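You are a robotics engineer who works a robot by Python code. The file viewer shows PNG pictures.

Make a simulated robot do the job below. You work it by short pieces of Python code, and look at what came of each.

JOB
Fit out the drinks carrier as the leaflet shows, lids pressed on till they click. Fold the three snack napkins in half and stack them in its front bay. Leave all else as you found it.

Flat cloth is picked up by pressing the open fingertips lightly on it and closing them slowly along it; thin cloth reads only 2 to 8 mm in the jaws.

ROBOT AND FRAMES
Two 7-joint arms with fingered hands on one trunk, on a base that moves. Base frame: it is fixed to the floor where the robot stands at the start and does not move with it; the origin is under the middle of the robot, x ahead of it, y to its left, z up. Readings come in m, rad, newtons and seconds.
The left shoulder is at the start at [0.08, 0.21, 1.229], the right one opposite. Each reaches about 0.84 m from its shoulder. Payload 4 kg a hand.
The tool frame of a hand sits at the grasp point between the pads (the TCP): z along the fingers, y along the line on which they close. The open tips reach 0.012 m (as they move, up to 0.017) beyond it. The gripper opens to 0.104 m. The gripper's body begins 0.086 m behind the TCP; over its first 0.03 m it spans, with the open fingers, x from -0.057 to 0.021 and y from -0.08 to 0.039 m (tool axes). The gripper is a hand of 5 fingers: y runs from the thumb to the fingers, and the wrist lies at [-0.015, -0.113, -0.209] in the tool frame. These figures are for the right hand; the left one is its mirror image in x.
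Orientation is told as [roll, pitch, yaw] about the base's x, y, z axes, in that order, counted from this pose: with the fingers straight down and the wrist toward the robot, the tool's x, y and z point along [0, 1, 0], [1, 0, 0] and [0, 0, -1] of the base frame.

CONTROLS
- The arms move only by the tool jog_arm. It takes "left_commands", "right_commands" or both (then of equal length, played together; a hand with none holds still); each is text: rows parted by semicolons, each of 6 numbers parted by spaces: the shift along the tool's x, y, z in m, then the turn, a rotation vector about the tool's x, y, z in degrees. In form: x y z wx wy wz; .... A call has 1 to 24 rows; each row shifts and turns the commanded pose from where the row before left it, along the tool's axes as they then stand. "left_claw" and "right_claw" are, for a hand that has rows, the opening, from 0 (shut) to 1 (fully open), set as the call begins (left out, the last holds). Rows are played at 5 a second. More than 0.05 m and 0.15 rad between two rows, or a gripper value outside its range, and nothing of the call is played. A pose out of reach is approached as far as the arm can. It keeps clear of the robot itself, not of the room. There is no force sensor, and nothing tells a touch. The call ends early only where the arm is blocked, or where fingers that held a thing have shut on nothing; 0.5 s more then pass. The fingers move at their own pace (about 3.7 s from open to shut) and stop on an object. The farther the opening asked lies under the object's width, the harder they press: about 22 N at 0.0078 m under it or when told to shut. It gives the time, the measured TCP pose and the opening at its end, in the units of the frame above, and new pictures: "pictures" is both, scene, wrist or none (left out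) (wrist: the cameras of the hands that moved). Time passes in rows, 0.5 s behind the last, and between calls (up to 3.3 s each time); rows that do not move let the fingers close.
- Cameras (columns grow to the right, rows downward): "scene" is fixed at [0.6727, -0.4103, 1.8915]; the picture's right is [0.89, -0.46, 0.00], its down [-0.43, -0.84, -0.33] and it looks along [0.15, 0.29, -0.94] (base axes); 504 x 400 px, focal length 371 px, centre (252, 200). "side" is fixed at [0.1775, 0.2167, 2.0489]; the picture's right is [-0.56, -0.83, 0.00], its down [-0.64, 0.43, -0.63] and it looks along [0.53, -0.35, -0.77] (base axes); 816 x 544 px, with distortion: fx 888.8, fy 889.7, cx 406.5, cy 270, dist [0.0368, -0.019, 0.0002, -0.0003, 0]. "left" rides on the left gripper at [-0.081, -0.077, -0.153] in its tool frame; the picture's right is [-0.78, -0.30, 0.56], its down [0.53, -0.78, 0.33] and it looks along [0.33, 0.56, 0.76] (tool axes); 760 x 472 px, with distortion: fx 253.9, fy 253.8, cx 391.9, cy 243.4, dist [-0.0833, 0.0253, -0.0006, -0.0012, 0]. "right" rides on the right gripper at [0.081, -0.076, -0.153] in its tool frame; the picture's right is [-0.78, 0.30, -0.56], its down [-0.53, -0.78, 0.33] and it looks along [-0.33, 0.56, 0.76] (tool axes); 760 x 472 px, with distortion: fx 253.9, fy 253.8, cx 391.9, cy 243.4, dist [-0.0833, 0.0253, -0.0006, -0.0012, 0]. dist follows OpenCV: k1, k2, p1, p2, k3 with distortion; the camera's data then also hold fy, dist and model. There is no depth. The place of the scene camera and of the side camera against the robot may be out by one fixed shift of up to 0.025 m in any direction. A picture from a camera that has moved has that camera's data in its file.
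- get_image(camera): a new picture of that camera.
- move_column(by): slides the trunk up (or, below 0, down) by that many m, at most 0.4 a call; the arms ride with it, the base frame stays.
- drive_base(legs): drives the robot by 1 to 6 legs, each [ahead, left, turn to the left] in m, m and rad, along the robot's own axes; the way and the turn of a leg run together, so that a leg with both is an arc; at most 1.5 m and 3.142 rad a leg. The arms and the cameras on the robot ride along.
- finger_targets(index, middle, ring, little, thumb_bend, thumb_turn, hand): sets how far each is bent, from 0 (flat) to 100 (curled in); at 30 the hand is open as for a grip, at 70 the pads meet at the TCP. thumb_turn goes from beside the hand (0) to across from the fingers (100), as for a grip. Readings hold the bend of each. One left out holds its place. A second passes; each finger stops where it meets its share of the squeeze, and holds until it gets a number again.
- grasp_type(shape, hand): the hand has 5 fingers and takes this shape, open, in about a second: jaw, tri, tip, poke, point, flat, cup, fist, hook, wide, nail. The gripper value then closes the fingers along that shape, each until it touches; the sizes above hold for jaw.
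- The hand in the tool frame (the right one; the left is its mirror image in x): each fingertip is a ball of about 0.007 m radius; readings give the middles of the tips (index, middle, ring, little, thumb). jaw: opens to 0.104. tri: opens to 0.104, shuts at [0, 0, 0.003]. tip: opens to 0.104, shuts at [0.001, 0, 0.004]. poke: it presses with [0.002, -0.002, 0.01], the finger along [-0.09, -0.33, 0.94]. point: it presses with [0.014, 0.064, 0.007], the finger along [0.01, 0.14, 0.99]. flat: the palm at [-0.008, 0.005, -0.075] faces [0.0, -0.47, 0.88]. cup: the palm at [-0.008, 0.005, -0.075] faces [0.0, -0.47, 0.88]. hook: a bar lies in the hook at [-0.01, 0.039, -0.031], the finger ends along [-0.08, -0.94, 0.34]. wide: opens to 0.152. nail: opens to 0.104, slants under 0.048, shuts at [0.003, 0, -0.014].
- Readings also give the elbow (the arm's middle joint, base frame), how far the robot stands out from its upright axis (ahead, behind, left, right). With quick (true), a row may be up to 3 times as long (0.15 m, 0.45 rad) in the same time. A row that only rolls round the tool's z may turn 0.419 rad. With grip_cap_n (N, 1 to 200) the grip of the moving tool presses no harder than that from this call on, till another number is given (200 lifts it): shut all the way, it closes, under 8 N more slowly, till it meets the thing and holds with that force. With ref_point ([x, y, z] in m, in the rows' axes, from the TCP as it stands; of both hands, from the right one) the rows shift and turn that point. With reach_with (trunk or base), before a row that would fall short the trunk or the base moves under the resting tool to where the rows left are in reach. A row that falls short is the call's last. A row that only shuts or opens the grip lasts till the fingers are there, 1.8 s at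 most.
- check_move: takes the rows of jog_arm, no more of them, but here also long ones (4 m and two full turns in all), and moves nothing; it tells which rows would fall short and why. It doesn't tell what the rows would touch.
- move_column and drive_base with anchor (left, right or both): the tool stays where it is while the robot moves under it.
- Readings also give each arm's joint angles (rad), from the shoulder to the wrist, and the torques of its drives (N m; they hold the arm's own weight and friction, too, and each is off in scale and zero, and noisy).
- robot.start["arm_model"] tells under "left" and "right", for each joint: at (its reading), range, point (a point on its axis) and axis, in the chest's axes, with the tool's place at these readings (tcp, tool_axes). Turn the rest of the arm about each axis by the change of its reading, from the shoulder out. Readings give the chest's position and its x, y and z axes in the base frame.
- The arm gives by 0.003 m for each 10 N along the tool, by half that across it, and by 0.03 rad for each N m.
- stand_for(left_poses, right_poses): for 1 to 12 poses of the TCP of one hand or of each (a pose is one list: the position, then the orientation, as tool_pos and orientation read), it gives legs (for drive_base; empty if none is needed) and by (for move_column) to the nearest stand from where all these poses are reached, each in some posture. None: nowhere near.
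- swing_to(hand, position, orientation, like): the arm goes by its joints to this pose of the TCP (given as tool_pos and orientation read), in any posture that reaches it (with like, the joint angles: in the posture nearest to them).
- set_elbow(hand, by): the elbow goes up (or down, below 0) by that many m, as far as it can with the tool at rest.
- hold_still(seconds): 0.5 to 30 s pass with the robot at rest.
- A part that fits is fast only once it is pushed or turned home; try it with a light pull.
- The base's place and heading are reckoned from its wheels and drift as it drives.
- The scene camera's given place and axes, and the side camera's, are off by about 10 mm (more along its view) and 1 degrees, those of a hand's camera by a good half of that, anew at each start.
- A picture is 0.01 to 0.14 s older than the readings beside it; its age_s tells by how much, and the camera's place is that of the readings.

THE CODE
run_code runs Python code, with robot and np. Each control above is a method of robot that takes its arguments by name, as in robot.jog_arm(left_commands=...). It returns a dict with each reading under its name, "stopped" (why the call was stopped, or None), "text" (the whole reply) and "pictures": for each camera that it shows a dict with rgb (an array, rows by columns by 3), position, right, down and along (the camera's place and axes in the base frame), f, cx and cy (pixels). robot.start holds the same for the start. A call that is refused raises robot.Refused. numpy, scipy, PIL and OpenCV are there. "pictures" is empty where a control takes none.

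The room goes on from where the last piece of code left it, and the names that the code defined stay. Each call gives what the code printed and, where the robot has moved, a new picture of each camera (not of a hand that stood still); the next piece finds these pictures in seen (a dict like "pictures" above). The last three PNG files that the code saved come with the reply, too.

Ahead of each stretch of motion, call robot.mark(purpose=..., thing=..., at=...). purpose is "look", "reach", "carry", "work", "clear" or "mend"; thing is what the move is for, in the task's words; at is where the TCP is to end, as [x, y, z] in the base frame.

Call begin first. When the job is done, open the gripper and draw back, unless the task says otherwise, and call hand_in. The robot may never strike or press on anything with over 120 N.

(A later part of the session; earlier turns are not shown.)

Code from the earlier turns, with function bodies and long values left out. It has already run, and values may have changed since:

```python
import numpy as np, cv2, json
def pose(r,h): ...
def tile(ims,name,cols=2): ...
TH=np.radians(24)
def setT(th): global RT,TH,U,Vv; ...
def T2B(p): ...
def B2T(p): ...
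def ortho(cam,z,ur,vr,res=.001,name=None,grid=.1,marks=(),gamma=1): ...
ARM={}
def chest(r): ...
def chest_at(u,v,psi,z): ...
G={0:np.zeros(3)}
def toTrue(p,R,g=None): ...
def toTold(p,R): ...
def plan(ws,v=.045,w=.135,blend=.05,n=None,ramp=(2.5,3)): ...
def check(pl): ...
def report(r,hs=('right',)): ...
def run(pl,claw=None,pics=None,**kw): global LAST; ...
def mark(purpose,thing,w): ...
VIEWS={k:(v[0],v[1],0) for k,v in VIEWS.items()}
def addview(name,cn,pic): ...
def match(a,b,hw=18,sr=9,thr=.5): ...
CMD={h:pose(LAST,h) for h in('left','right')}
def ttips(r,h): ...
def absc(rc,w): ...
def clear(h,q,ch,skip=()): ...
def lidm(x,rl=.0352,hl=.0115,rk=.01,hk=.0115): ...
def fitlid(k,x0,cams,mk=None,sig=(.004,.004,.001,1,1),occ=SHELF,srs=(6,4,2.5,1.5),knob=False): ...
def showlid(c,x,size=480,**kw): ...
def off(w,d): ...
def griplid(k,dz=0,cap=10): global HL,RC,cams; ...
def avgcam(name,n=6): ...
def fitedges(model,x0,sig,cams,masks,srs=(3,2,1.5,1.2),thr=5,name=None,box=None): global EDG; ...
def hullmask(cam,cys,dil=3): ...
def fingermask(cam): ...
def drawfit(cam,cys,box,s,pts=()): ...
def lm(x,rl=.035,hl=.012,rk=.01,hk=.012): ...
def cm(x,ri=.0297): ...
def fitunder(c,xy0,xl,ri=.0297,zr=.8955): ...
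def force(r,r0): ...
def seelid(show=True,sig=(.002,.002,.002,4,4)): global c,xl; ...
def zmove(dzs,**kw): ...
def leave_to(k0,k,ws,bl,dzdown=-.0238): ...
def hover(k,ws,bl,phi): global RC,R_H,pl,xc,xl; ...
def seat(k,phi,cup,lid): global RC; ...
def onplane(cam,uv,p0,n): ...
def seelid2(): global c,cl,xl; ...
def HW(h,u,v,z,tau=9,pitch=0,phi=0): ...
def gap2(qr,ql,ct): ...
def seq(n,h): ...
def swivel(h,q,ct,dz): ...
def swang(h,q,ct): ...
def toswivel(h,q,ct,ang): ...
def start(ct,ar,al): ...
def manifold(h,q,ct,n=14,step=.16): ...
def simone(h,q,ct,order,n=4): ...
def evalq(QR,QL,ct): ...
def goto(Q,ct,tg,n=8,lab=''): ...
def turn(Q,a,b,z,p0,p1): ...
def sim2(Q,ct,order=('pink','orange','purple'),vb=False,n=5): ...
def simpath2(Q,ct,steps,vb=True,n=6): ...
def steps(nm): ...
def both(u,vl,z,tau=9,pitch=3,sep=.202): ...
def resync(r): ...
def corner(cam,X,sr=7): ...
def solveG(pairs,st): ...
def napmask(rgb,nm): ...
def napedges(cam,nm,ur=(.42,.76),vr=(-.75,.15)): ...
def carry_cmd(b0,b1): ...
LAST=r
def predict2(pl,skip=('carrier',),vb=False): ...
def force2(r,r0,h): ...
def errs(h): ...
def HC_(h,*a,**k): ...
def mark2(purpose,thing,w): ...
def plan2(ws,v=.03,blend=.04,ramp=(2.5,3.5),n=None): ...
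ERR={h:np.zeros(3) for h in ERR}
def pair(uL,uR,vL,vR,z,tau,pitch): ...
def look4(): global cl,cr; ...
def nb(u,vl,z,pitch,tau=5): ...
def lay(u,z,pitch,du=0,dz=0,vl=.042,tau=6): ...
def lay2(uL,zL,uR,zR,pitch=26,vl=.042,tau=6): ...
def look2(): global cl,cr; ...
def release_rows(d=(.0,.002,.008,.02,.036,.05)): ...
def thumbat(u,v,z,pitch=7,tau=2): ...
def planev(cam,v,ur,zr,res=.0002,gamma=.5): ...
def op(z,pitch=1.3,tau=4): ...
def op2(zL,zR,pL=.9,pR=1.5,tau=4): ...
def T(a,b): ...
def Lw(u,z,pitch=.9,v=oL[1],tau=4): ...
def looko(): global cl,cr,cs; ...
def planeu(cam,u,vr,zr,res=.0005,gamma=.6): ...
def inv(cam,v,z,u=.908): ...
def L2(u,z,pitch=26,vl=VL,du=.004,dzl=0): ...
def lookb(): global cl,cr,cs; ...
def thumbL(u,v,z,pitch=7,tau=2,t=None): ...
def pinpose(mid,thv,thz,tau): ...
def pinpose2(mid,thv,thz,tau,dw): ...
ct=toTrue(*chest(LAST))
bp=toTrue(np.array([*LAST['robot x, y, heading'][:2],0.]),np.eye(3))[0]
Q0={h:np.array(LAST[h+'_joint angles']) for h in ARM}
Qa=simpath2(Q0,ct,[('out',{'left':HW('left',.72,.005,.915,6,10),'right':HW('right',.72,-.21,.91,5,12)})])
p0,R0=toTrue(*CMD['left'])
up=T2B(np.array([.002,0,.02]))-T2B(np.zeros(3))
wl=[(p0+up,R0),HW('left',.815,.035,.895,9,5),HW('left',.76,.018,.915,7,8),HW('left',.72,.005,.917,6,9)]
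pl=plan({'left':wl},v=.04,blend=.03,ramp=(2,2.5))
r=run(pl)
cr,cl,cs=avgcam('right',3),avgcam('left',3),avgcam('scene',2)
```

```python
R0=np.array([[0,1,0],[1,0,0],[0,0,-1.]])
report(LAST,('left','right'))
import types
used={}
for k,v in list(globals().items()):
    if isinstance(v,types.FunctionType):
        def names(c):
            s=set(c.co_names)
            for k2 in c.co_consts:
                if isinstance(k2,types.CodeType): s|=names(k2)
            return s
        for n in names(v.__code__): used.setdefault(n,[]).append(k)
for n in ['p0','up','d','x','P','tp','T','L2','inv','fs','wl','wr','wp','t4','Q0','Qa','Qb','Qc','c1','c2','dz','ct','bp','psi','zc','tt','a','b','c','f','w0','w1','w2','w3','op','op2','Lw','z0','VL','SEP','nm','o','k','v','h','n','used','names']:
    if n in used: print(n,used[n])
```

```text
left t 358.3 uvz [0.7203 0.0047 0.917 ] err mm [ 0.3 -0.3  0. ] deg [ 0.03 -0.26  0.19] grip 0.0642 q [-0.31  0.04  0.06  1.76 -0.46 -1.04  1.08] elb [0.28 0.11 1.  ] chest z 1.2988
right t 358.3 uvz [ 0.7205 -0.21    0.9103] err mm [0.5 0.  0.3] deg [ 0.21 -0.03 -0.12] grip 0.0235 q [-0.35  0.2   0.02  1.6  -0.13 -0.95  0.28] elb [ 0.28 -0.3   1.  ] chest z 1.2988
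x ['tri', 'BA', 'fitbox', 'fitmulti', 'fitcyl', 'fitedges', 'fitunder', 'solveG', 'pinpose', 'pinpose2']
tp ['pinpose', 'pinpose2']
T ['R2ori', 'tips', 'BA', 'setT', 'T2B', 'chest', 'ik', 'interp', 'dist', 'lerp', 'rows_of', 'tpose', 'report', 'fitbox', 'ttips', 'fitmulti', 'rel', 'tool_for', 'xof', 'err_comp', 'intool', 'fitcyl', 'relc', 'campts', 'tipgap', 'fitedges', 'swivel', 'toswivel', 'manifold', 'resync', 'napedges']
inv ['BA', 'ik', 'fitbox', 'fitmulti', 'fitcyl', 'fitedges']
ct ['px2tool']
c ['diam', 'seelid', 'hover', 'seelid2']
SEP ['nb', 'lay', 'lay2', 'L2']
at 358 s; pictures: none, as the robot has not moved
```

```python
print(np.round(HW('left',.72,.005,.917,0,0)[1],3), np.round(RT.T@HW('left',.72,.005,.917,0,0)[1],3))
Qn={h:np.array(LAST[h+'_joint angles']) for h in ARM}
turn(Qn,-6.2,-21,1.2988,(.1854,-.0944),(.1854,-.0944))
pL,pR=(.5865,-.479),(.5825,-.6885)
mark('reach','purple napkin',HW('right',pR[0],pR[1],.81,4,1.3))
b0=np.array(LAST['robot x, y, heading'])
r=robot.drive_base(legs=[[0,0,-np.radians(14.8)]]); LAST=r
b1=np.array(r['robot x, y, heading']); print(b0,b1,r['stopped'],r['time_s'])
STANDI=3; G[3]=G[2].copy(); carry_cmd(b0,b1); resync(r)
addview('r30','right',robot.get_image(camera='right')['pictures']['right']); addview('l30','left',robot.get_image(camera='left')['pictures']['left'])
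print(list(VIEWS))
for a_ in ('side','scene1'):
    for b_ in ('r30','l30'): match(a_,b_)
```

```text
[[-0.42   0.907  0.   ]
 [ 0.907  0.42   0.   ]
 [ 0.     0.    -1.   ]] [[ 0.  1.  0.]
 [ 1. -0.  0.]
 [ 0.  0. -1.]]
   turn (0.047, 'elbow', 'counter', 'right', np.float64(1.0)) {'left': [0.728, -0.135, 0.919], 'right': [0.674, -0.343, 0.914]}
[ 0.2057 -0.0033  0.32  ] [ 0.2075 -0.0009  0.061 ] None 359.7
right moved [-0.0016 -0.0021  0.0003] [ 0.21  0.01 -0.18]
left moved [-0.0012 -0.0026 -0.0001] [-0.   -0.17  0.13]
['scene', 'right', 'left', 'side', 'r1', 'l1', 'side1', 'scene1', 'r2', 'l2', 'r3', 'r4', 'r5', 'r6', 'r7', 'r8', 'r20', 'l20', 'r30', 'l30']
side r30 33 mean d [-0.9 -0.8] sd [0.2 0.1]
side l30 46 mean d [0.7 0.6] sd [0.3 0.2]
scene1 r30 17 mean d [-0.9 -0.8] sd [0.1 0.4]
scene1 l30 21 mean d [0.4 0.4] sd [0.3 0.2]
at 360 s; pictures: scene, right, left, side
```

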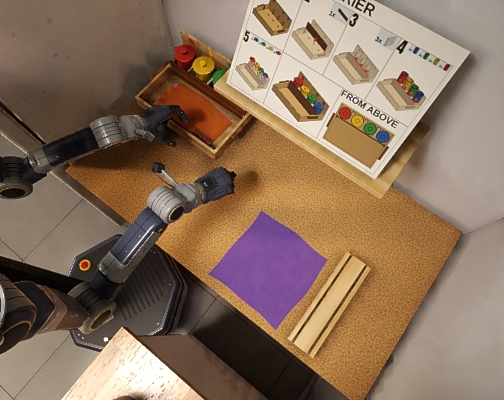

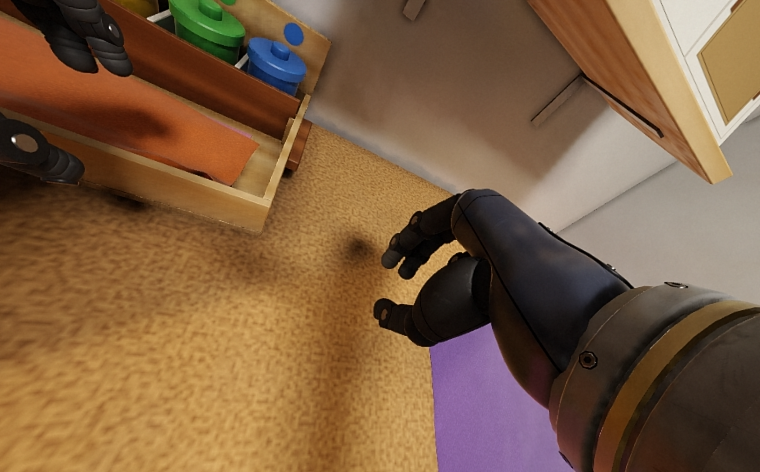

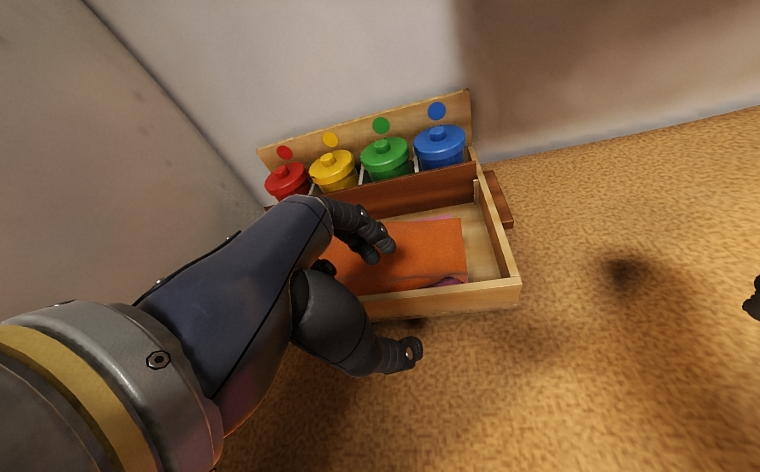

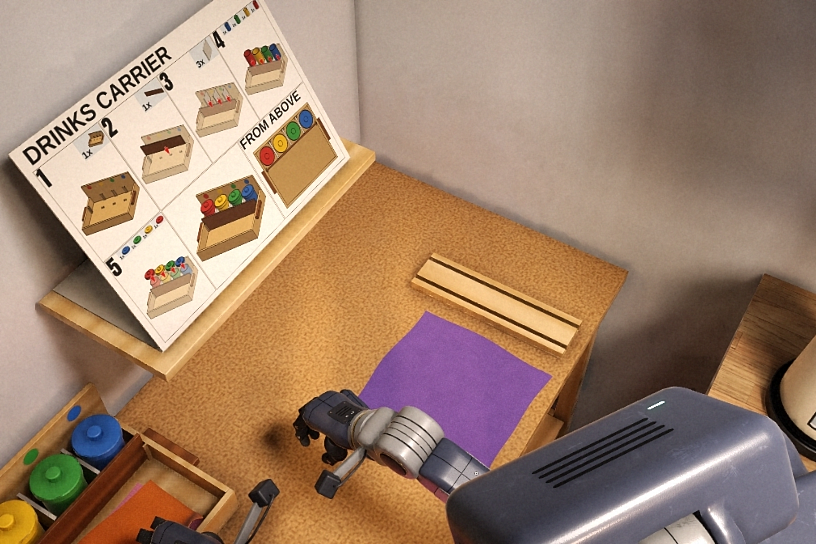

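```python
solveG([(a_,b_) for a_ in ('side','scene1') for b_ in ('r30','l30')],3)
for h in ERR: ERR[h]=errs(h); print(h,np.round(ERR[h],4))
def pp(z,pitch=1.3,tau=4): return pair(pL[0],pR[0],pL[1],pR[1],z,tau,pitch)
ws=[pair(.665,.63,-.30,-.52,.92,6,5),pp(.905,1.3,4.3)]
pl=plan2(ws,v=.045,blend=.06,ramp=(2.5,3)); predict2(pl,vb=True); check(pl)
```

```text
G [ 0.002  -0.0009  0.003 ] res 0.45
left [0.0012 0.0026 0.0001]
right [ 0.0015  0.0021 -0.0003]
0 [ 0.728 -0.141  0.917] [ 0.673 -0.349  0.91 ] 0.2156
1 [ 0.72  -0.162  0.918] [ 0.668 -0.373  0.912] 0.2169
2 [ 0.706 -0.198  0.918] [ 0.658 -0.412  0.914] 0.2193
3 [ 0.692 -0.234  0.919] [ 0.648 -0.452  0.916] 0.2219
4 [ 0.677 -0.272  0.919] [ 0.639 -0.491  0.918] 0.2229
5 [ 0.662 -0.309  0.918] [ 0.629 -0.531  0.917] 0.2238
6 [ 0.646 -0.347  0.916] [ 0.618 -0.57   0.915] 0.2248
7 [ 0.629 -0.384  0.913] [ 0.608 -0.604  0.912] 0.2211
8 [ 0.613 -0.421  0.91 ] [ 0.599 -0.637  0.909] 0.2165
9 [ 0.6   -0.452  0.907] [ 0.591 -0.665  0.907] 0.2129
10 [ 0.591 -0.471  0.906] [ 0.586 -0.682  0.905] 0.2108
11 [ 0.589 -0.477  0.905] [ 0.585 -0.687  0.905] 0.2102
left rows 12 dmax 0.571 q [-0.91  0.98 -0.18  0.51 -0.51 -1.31  1.5 ] elb [ 0.41 -0.15  1.12] (0.056, 'elbow', 'cab', 0)
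right rows 12 dmax 0.525 q [ 0.47  0.77  0.26  0.88  0.44 -1.36 -1.06] elb [ 0.32 -0.46  1.07] (0.047, 'elbow', 'counter', 2)
ikerr 0.0 gap (0.012, 'cam', 'cam', 11) cams 0.017
every row is in reach
left fingertips at the last pose, as now bent (base frame): [[0.772, -0.179, 0.903], [0.764, -0.162, 0.901], [0.711, -0.164, 0.959], [0.705, -0.153, 0.964], [0.694, -0.205, 0.901]]
right fingertips at the last pose, as now bent (base frame): [[0.826, -0.364, 0.901], [0.834, -0.379, 0.9], [0.818, -0.41, 0.957], [0.821, -0.42, 0.963], [0.796, -0.387, 0.9]]
at 360 s; pictures: scene, side
```

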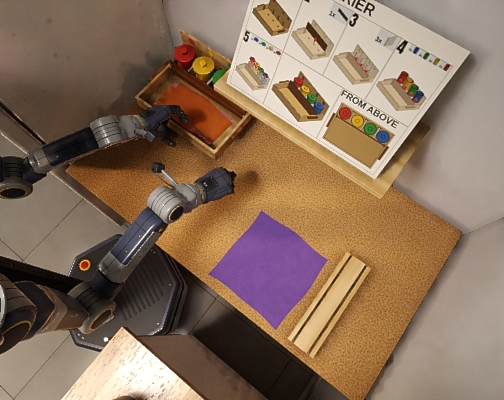

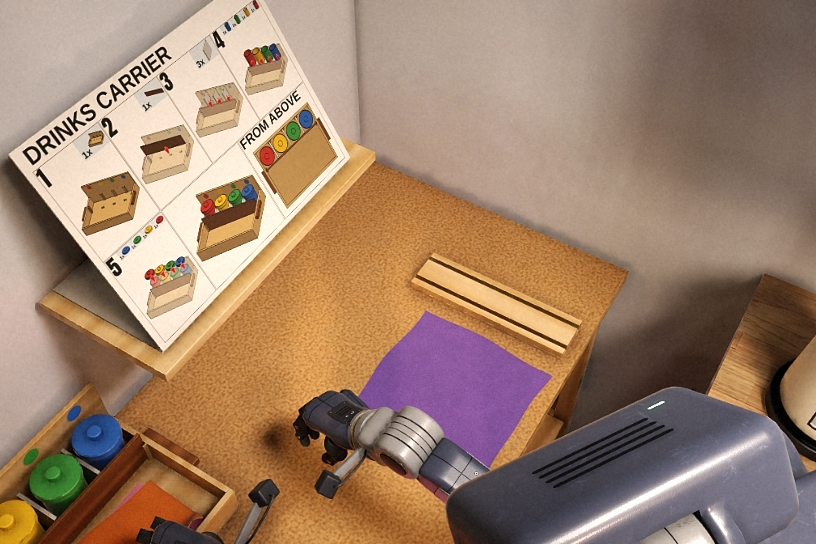

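```python
r=run(pl,claw={'left':.40,'right':.40})
if r['stopped']:
    for h in ('left','right'): CMD[h]=pose(LAST,h)
else:
    Qn={h:np.array(LAST[h+'_joint angles']) for h in ARM}; ct=toTrue(*chest(LAST)); cz=(ct[0]-[0,0,.062],ct[1])
    cl_=[clear(h,Qn[h],cz) for h in Qn]; print(cl_)
    if min(cl_)[0]>.02:
        zc0=LAST['chest position'][2]; r=robot.move_column(by=-.062); LAST=r
        for h in CMD: CMD[h]=(CMD[h][0]+[0,0,-.062],CMD[h][1])
        report(r,('left','right'))
for h in ('left','right'): print(h,[np.round(B2T(x),4) for x in ttips(LAST,h)],np.round(errs(h),4))
cr,cl,cs=avgcam('right',4),avgcam('left',4),avgcam('scene',2)
tile([ortho(c,.801,(.42,.76),(-.76,-.41),res=.0006,grid=.05,gamma=.7,marks=[pL,pR]) for c in (cr,cl,cs)],'b.png',cols=3)
```

```text
left t 363.3 uvz [ 0.5869 -0.4793  0.9046] err mm [-1.8 -2.2 -0.5] deg [-0.11 -0.08  0.15] grip 0.0411 q [-0.91  0.96 -0.18  0.54 -0.52 -1.33  1.51] elb [ 0.41 -0.15  1.11] chest z 1.2988
right t 363.3 uvz [ 0.5813 -0.688   0.9039] err mm [-3.5 -0.7 -0.8] deg [ 0.28 -0.02 -0.17] grip 0.0403 q [ 0.48  0.75  0.25  0.92  0.45 -1.38 -1.05] elb [ 0.31 -0.45  1.07] chest z 1.2988
[(0.102, 'palm', 'table'), (0.059, 'elbow', 'counter')]
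left t 364.6 uvz [ 0.5864 -0.4788  0.8432] err mm [-2.3 -1.6  0.1] deg [-0.11 -0.08  0.15] grip 0.0411 q [-0.91  0.96 -0.17  0.55 -0.52 -1.33  1.5 ] elb [ 0.41 -0.15  1.05] chest z 1.2371
right t 364.6 uvz [ 0.5812 -0.688   0.8428] err mm [-3.5 -0.8  0.1] deg [ 0.28 -0.02 -0.17] grip 0.0403 q [ 0.47  0.75  0.26  0.92  0.44 -1.38 -1.06] elb [ 0.31 -0.45  1.  ] chest z 1.2371
left [array([ 0.615 , -0.4877,  0.8399]), array([ 0.6144, -0.4707,  0.8395]), array([ 0.5782, -0.4492,  0.8959]), array([ 0.5764, -0.4389,  0.9007]), array([ 0.5572, -0.4791,  0.8394])] [ 0.0014  0.0025 -0.0001]
right [array([ 0.6081, -0.6781,  0.8395]), array([ 0.6091, -0.6962,  0.8384]), array([ 0.5734, -0.717 ,  0.8953]), array([ 0.5719, -0.729 ,  0.9016]), array([ 0.5525, -0.6873,  0.8393])] [ 0.0029  0.0022 -0.0001]
frame diff 3.8723433318465657
frame diff 4.60366116562593
frame diff 0.8174272486772487
at 365 s; pictures: scene, right, left, side, b.png
```

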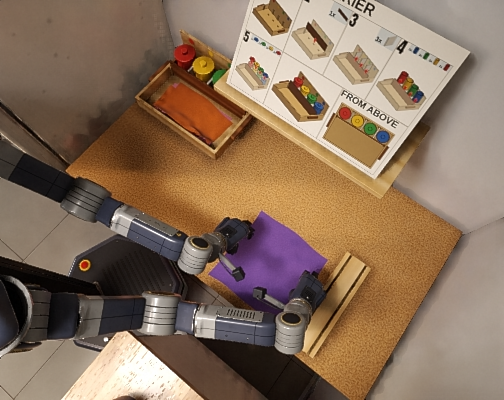

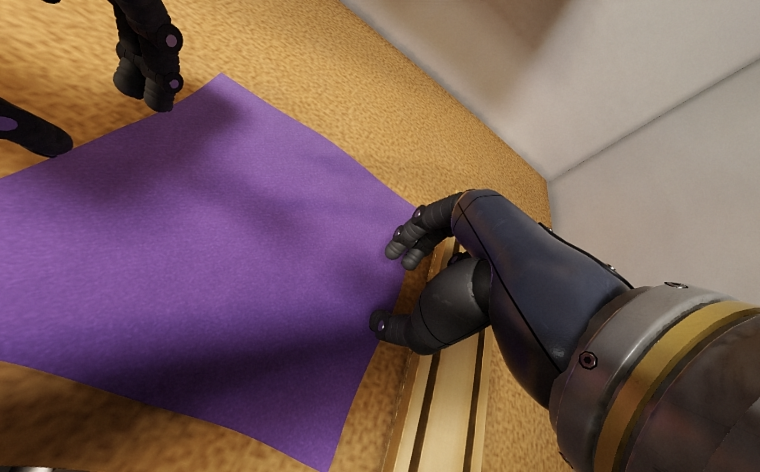

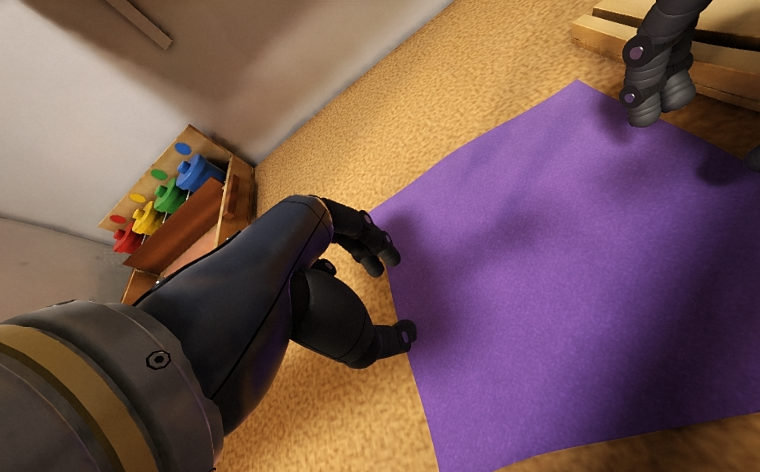

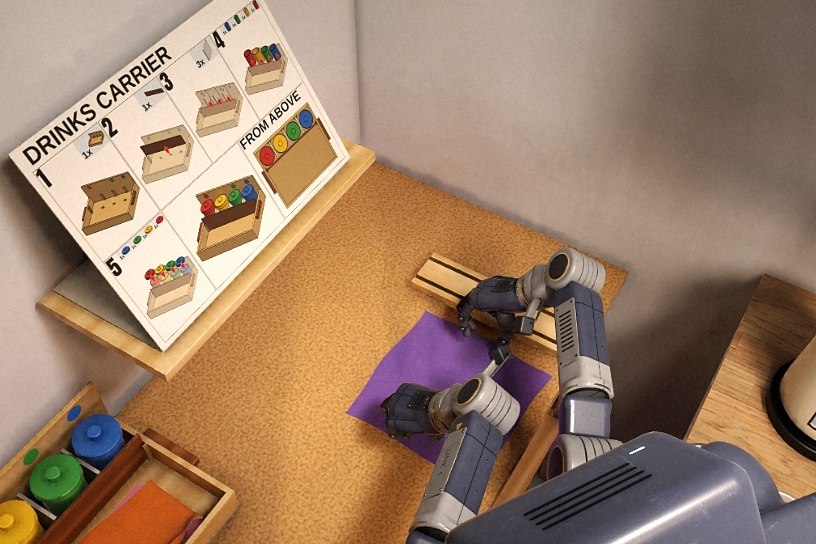

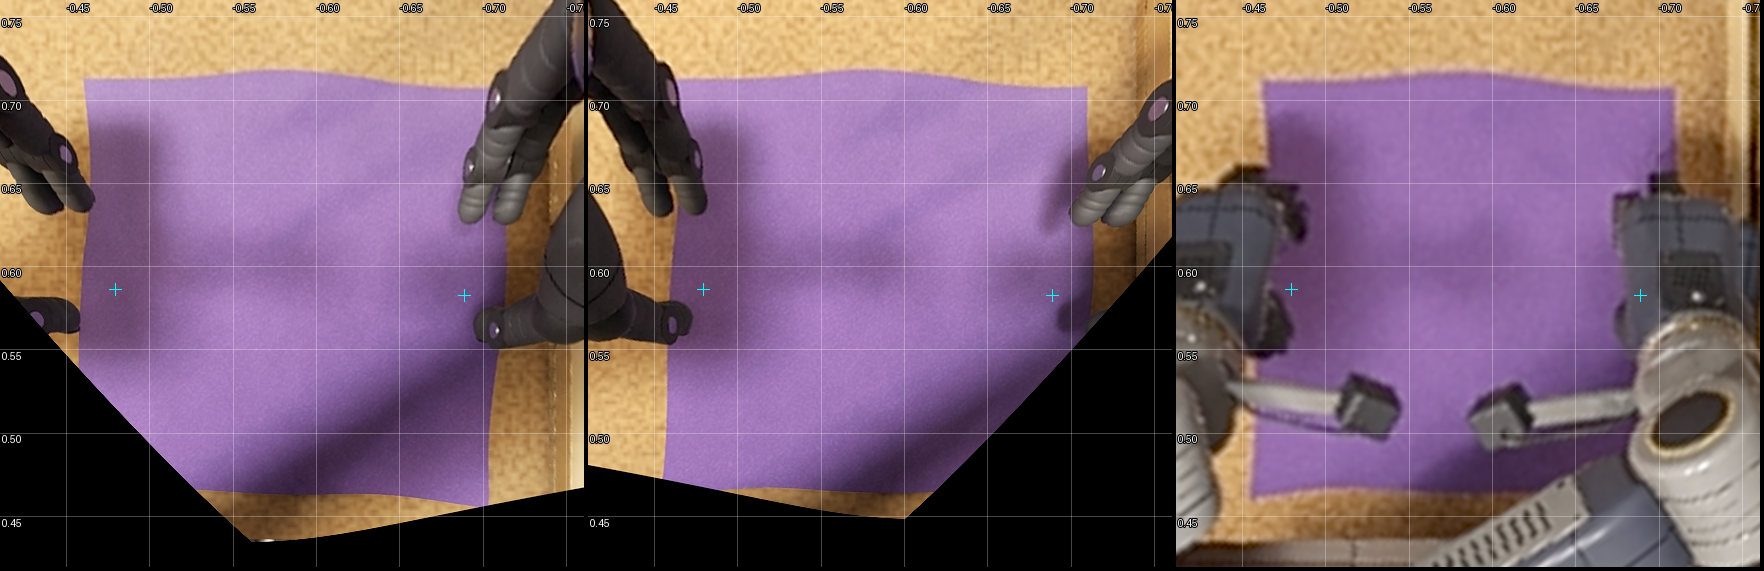

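```python
for h in ERR: ERR[h]=errs(h)
pL,pR=(.588,-.482),(.5825,-.6915)
def pq(zL,zR,pl_=1.0,pr_=1.7): return {'left':HW('left',pL[0],pL[1],zL,4,pl_),'right':HW('right',pR[0],pR[1],zR,4,pr_)}
pl=plan2([pq(.822,.822),pq(.8105,.8105)],v=.009,blend=.005,ramp=(1,2.5)); predict2(pl)
r0=LAST; r=run(pl)
for h in ('left','right'): print(h,[np.round(B2T(x),4) for x in ttips(LAST,h)][:2],np.round(B2T(ttips(LAST,h)[4]),4),force2(r,r0,h))
def lookp():
    global cs
    look4(); cs=avgcam('scene',2)
    tile([ortho(c,.801,(.42,.76),(-.76,-.41),res=.0006,grid=.05,gamma=.7,marks=[pL,pR]) for c in (cr,cl,cs)],'b.png',cols=3)
if not r['stopped']:
    mark('work','purple napkin',HW('right',pR[0],pR[1],.811,4,1.5))
    r=run({h:[CMD[h]]*4 for h in('left','right')},claw={'left':.19,'right':.19},grip_cap_n=14)
    for h in ('left','right'): print(h,[np.round(B2T(x),4) for x in ttips(LAST,h)][:2],np.round(B2T(ttips(LAST,h)[4]),4),force2(r,r0,h))
lookp()
```

```text
left rows 6 dmax 0.584 q [-0.92  1.01 -0.18  0.34 -0.53 -1.21  1.57] elb [ 0.41 -0.16  1.06] (0.069, 'palm', 'table', 5)
right rows 6 dmax 0.538 q [ 0.48  0.76  0.27  0.8   0.45 -1.27 -1.12] elb [ 0.32 -0.46  1.01] (0.062, 'elbow', 'counter', 3)
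ikerr 0.0 gap (0.011, 'cam', 'cam', 2) cams 0.016
left t 366.1 uvz [ 0.5888 -0.4826  0.8128] err mm [-1.5 -2.3  2.4] deg [-0.01 -0.21  0.18] grip 0.0416 q [-0.92  1.02 -0.18  0.35 -0.53 -1.22  1.58] elb [ 0.41 -0.16  1.06] chest z 1.2373
right t 366.1 uvz [ 0.5825 -0.6916  0.8129] err mm [-3.6 -0.9  2.5] deg [ 0.18  0.09 -0.26] grip 0.0409 q [ 0.48  0.75  0.26  0.82  0.45 -1.29 -1.12] elb [ 0.31 -0.45  1.  ] chest z 1.2373
left [array([ 0.6174, -0.4915,  0.8093]), array([ 0.6168, -0.4745,  0.8091])] [ 0.5596 -0.483   0.8091] [-1.  -0.6 -3.7]
right [array([ 0.6093, -0.6817,  0.8097]), array([ 0.6104, -0.6998,  0.8087])] [ 0.5538 -0.6908  0.8092] [ 0.8 -0.2 -3.5]
left t 368.1 uvz [ 0.5892 -0.483   0.8112] err mm [-1.2 -2.7  0.8] deg [ 0.22 -0.09  0.18] grip 0.0187 q [-0.92  1.02 -0.18  0.35 -0.53 -1.22  1.58] elb [ 0.41 -0.16  1.06] chest z 1.237
right t 368.1 uvz [ 0.5832 -0.6921  0.8112] err mm [-2.8 -1.4  0.8] deg [ 0.3   0.09 -0.14] grip 0.0134 q [ 0.48  0.75  0.26  0.82  0.45 -1.29 -1.12] elb [ 0.31 -0.45  1.  ] chest z 1.237
STOPPED stopped in row 1 (left hand): the held thing left the tool; the commanded pose is now the measured one
left [array([ 0.6033, -0.4905,  0.8093]), array([ 0.603 , -0.4743,  0.8079])] [ 0.58   -0.4831  0.8097] [-1.7  1.2 -0.1]
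right [array([ 0.5899, -0.6842,  0.8099]), array([ 0.5902, -0.7009,  0.8098])] [ 0.5798 -0.6908  0.812 ] [-1.   1.6  1.2]
frame diff 5.859552482902171
frame diff 2.8463592774308655
frame diff 0.8215790343915343
at 369 s; pictures: scene, right, left, side, d.png, b.png
```

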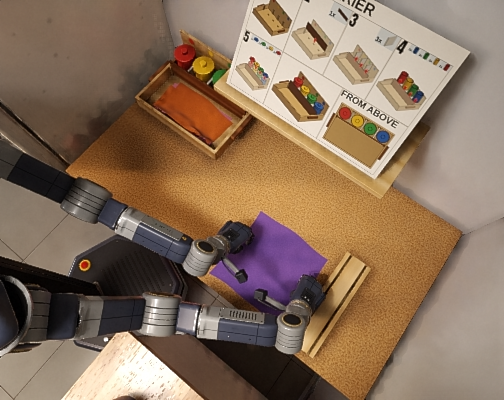

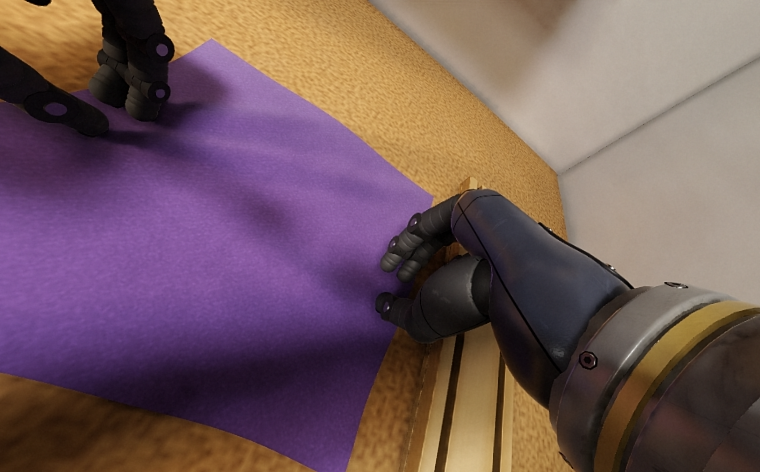

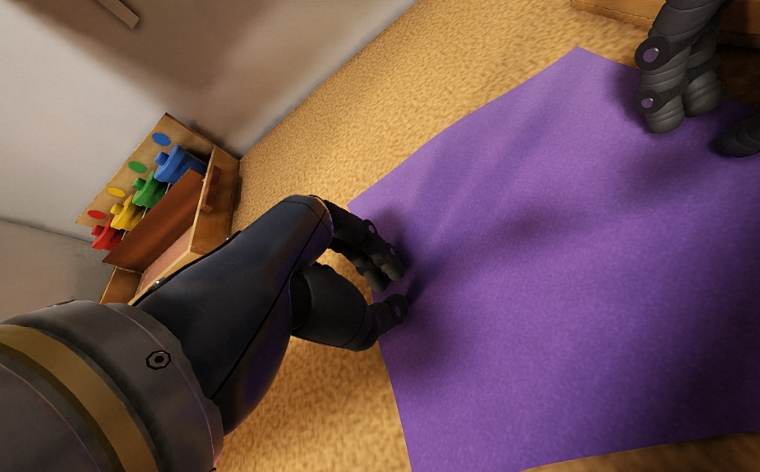

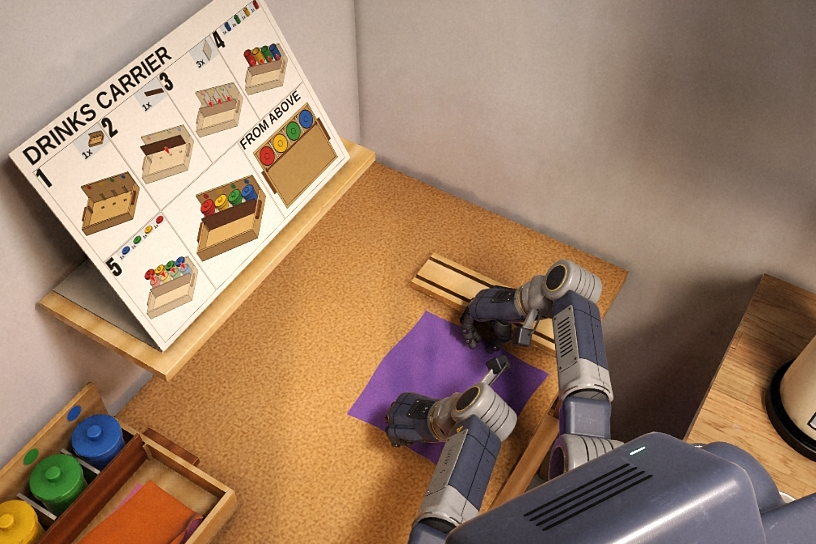

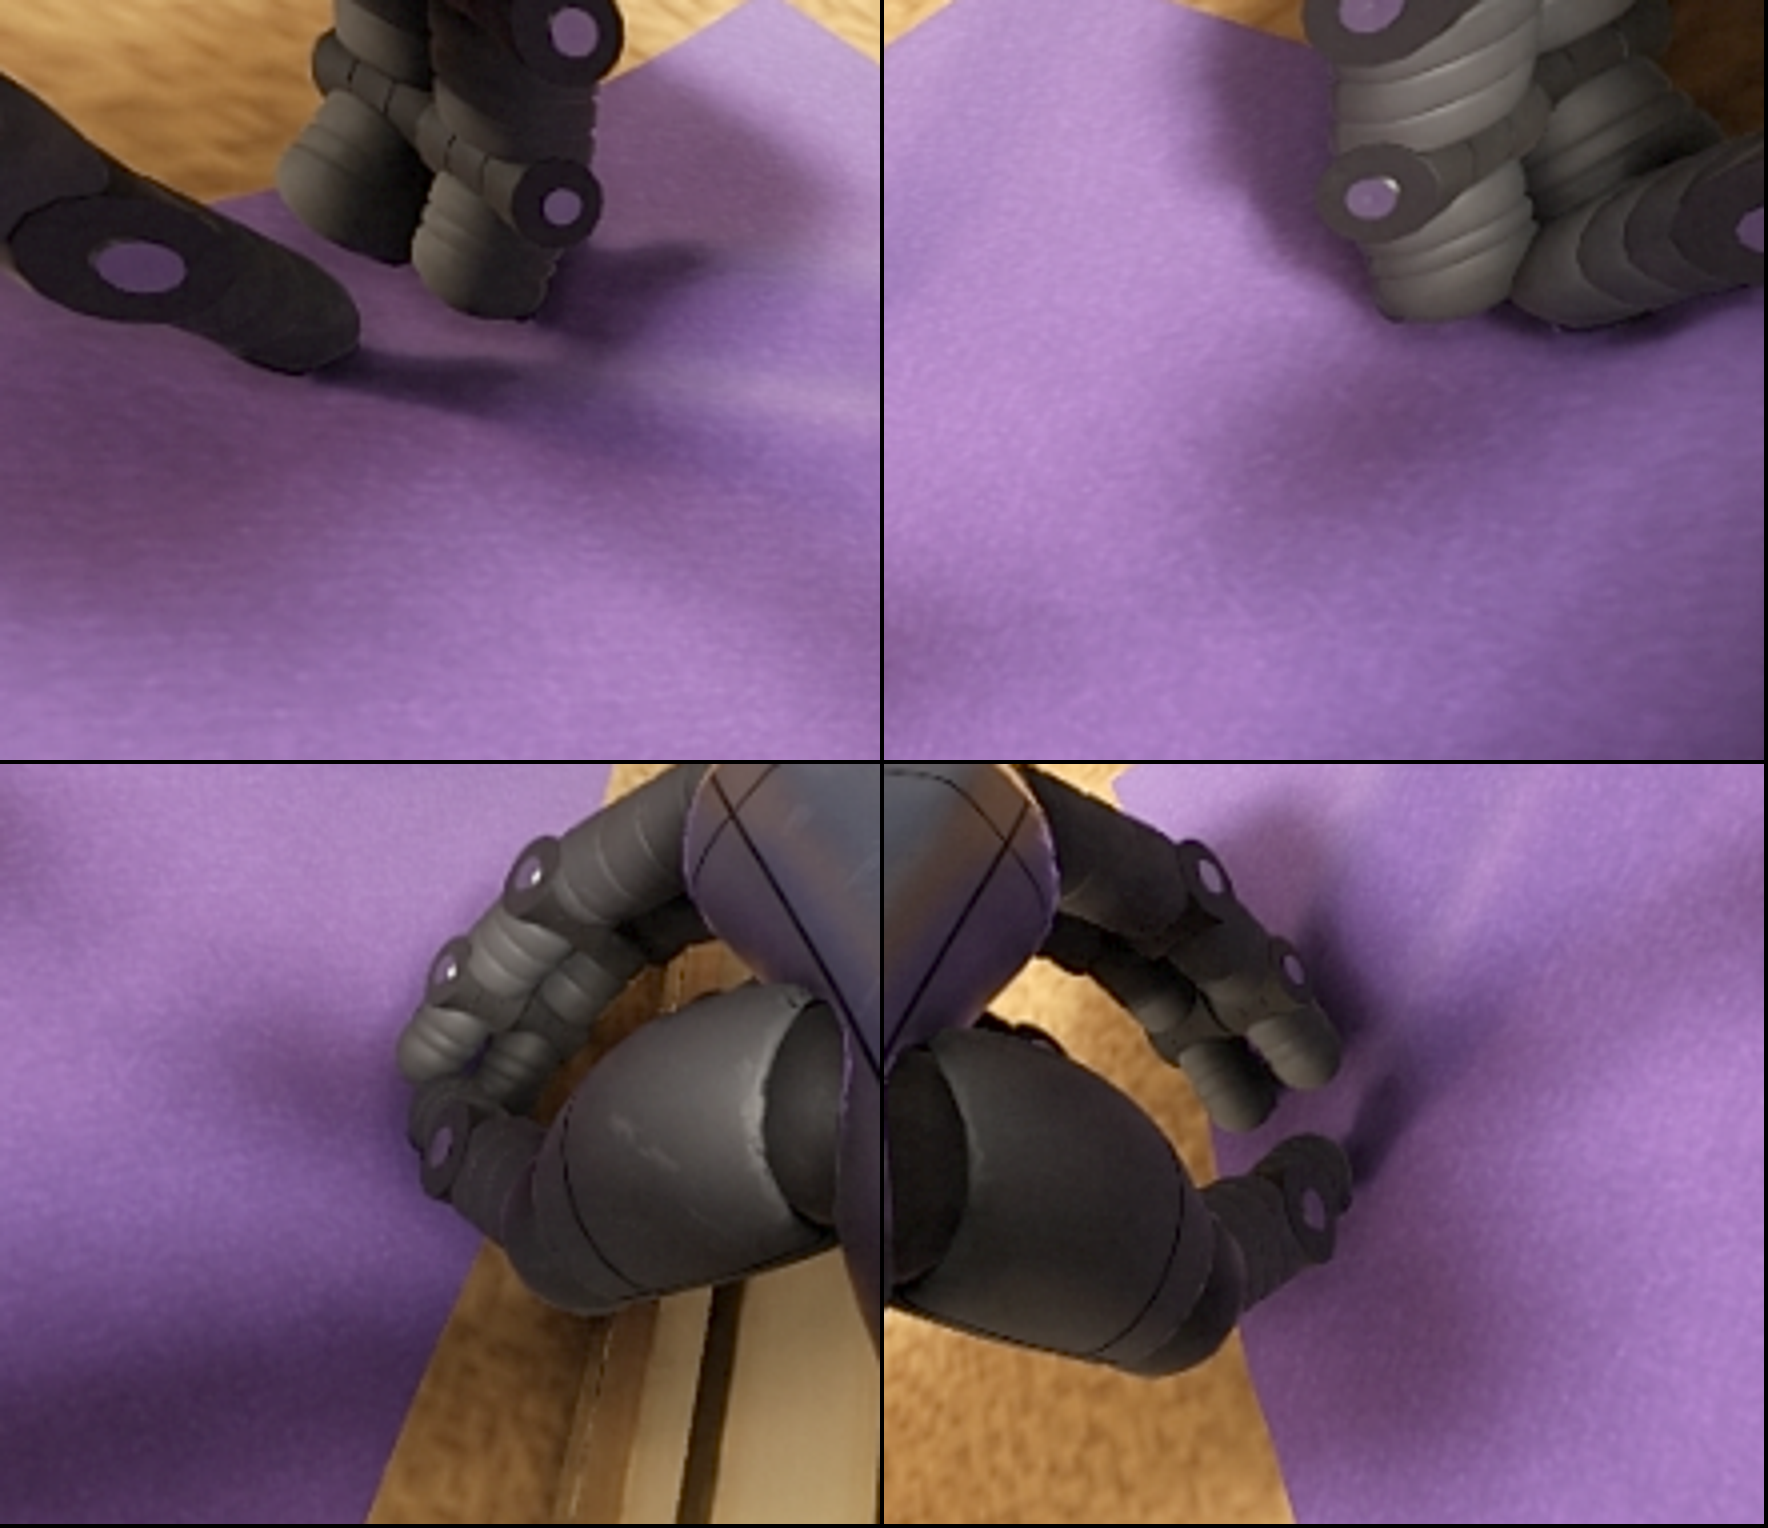

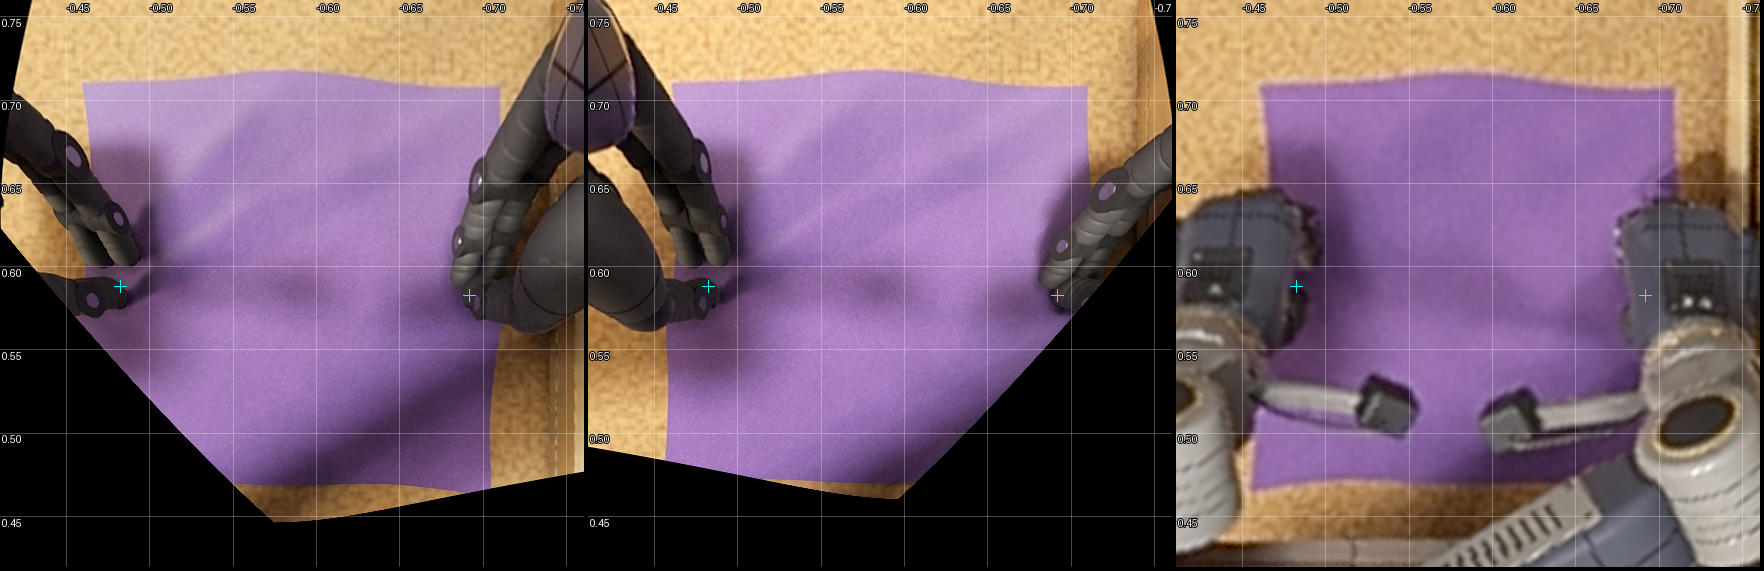

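```python
for h in ('left','right'): CMD[h]=pose(LAST,h)
for h in ERR: ERR[h]=np.zeros(3)
pL,pR=(.588,-.482),(.586,-.6915)
mark('mend','purple napkin',HW('right',pR[0],pR[1],.811,4,1.5))
def seqz(zs,**k): return {h:[toTold(pq(z,z,**k)[h][0]+ERR[h],pq(z,z,**k)[h][1]) for z in zs] for h in ('left','right')}
r=run(seqz((.815,.818,.8195,.82,.82,.8198,.8195,.819,.818)),claw={'left':.52,'right':.52})
if r['stopped']:
    for h in ('left','right'): CMD[h]=pose(LAST,h)
for h in ('left','right'): print(h,[np.round(B2T(x),4) for x in ttips(LAST,h)][:2],np.round(B2T(ttips(LAST,h)[4]),4),np.round(errs(h),4))
lookp()
```

```text
left t 370.8 uvz [ 0.588  -0.4816  0.8185] err mm [-0.   0.4  0.5] deg [ 0.1  -0.09  0.18] grip 0.0539 q [-0.92  1.   -0.18  0.4  -0.52 -1.25  1.56] elb [ 0.41 -0.15  1.06] chest z 1.2371
right t 370.8 uvz [ 0.5857 -0.6915  0.818 ] err mm [-0.3 -0.   0. ] deg [-0.11 -0.19 -0.15] grip 0.0557 q [ 0.48  0.75  0.26  0.84  0.45 -1.3  -1.11] elb [ 0.31 -0.45  1.  ] chest z 1.2371
left [array([ 0.6219, -0.4901,  0.8157]), array([ 0.6222, -0.4739,  0.815 ])] [ 0.5536 -0.4817  0.814 ] [ 0.0002 -0.0004 -0.0005]
right [array([ 0.6198, -0.6829,  0.8157]), array([ 0.6196, -0.6997,  0.8147])] [ 0.5512 -0.691   0.814 ] [0.0003 0.0001 0.    ]
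frame diff 1.6832933764495985
frame diff 6.418478664882545
frame diff 0.8235350529100529
at 371 s; pictures: scene, right, left, side, d.png, b.png
```

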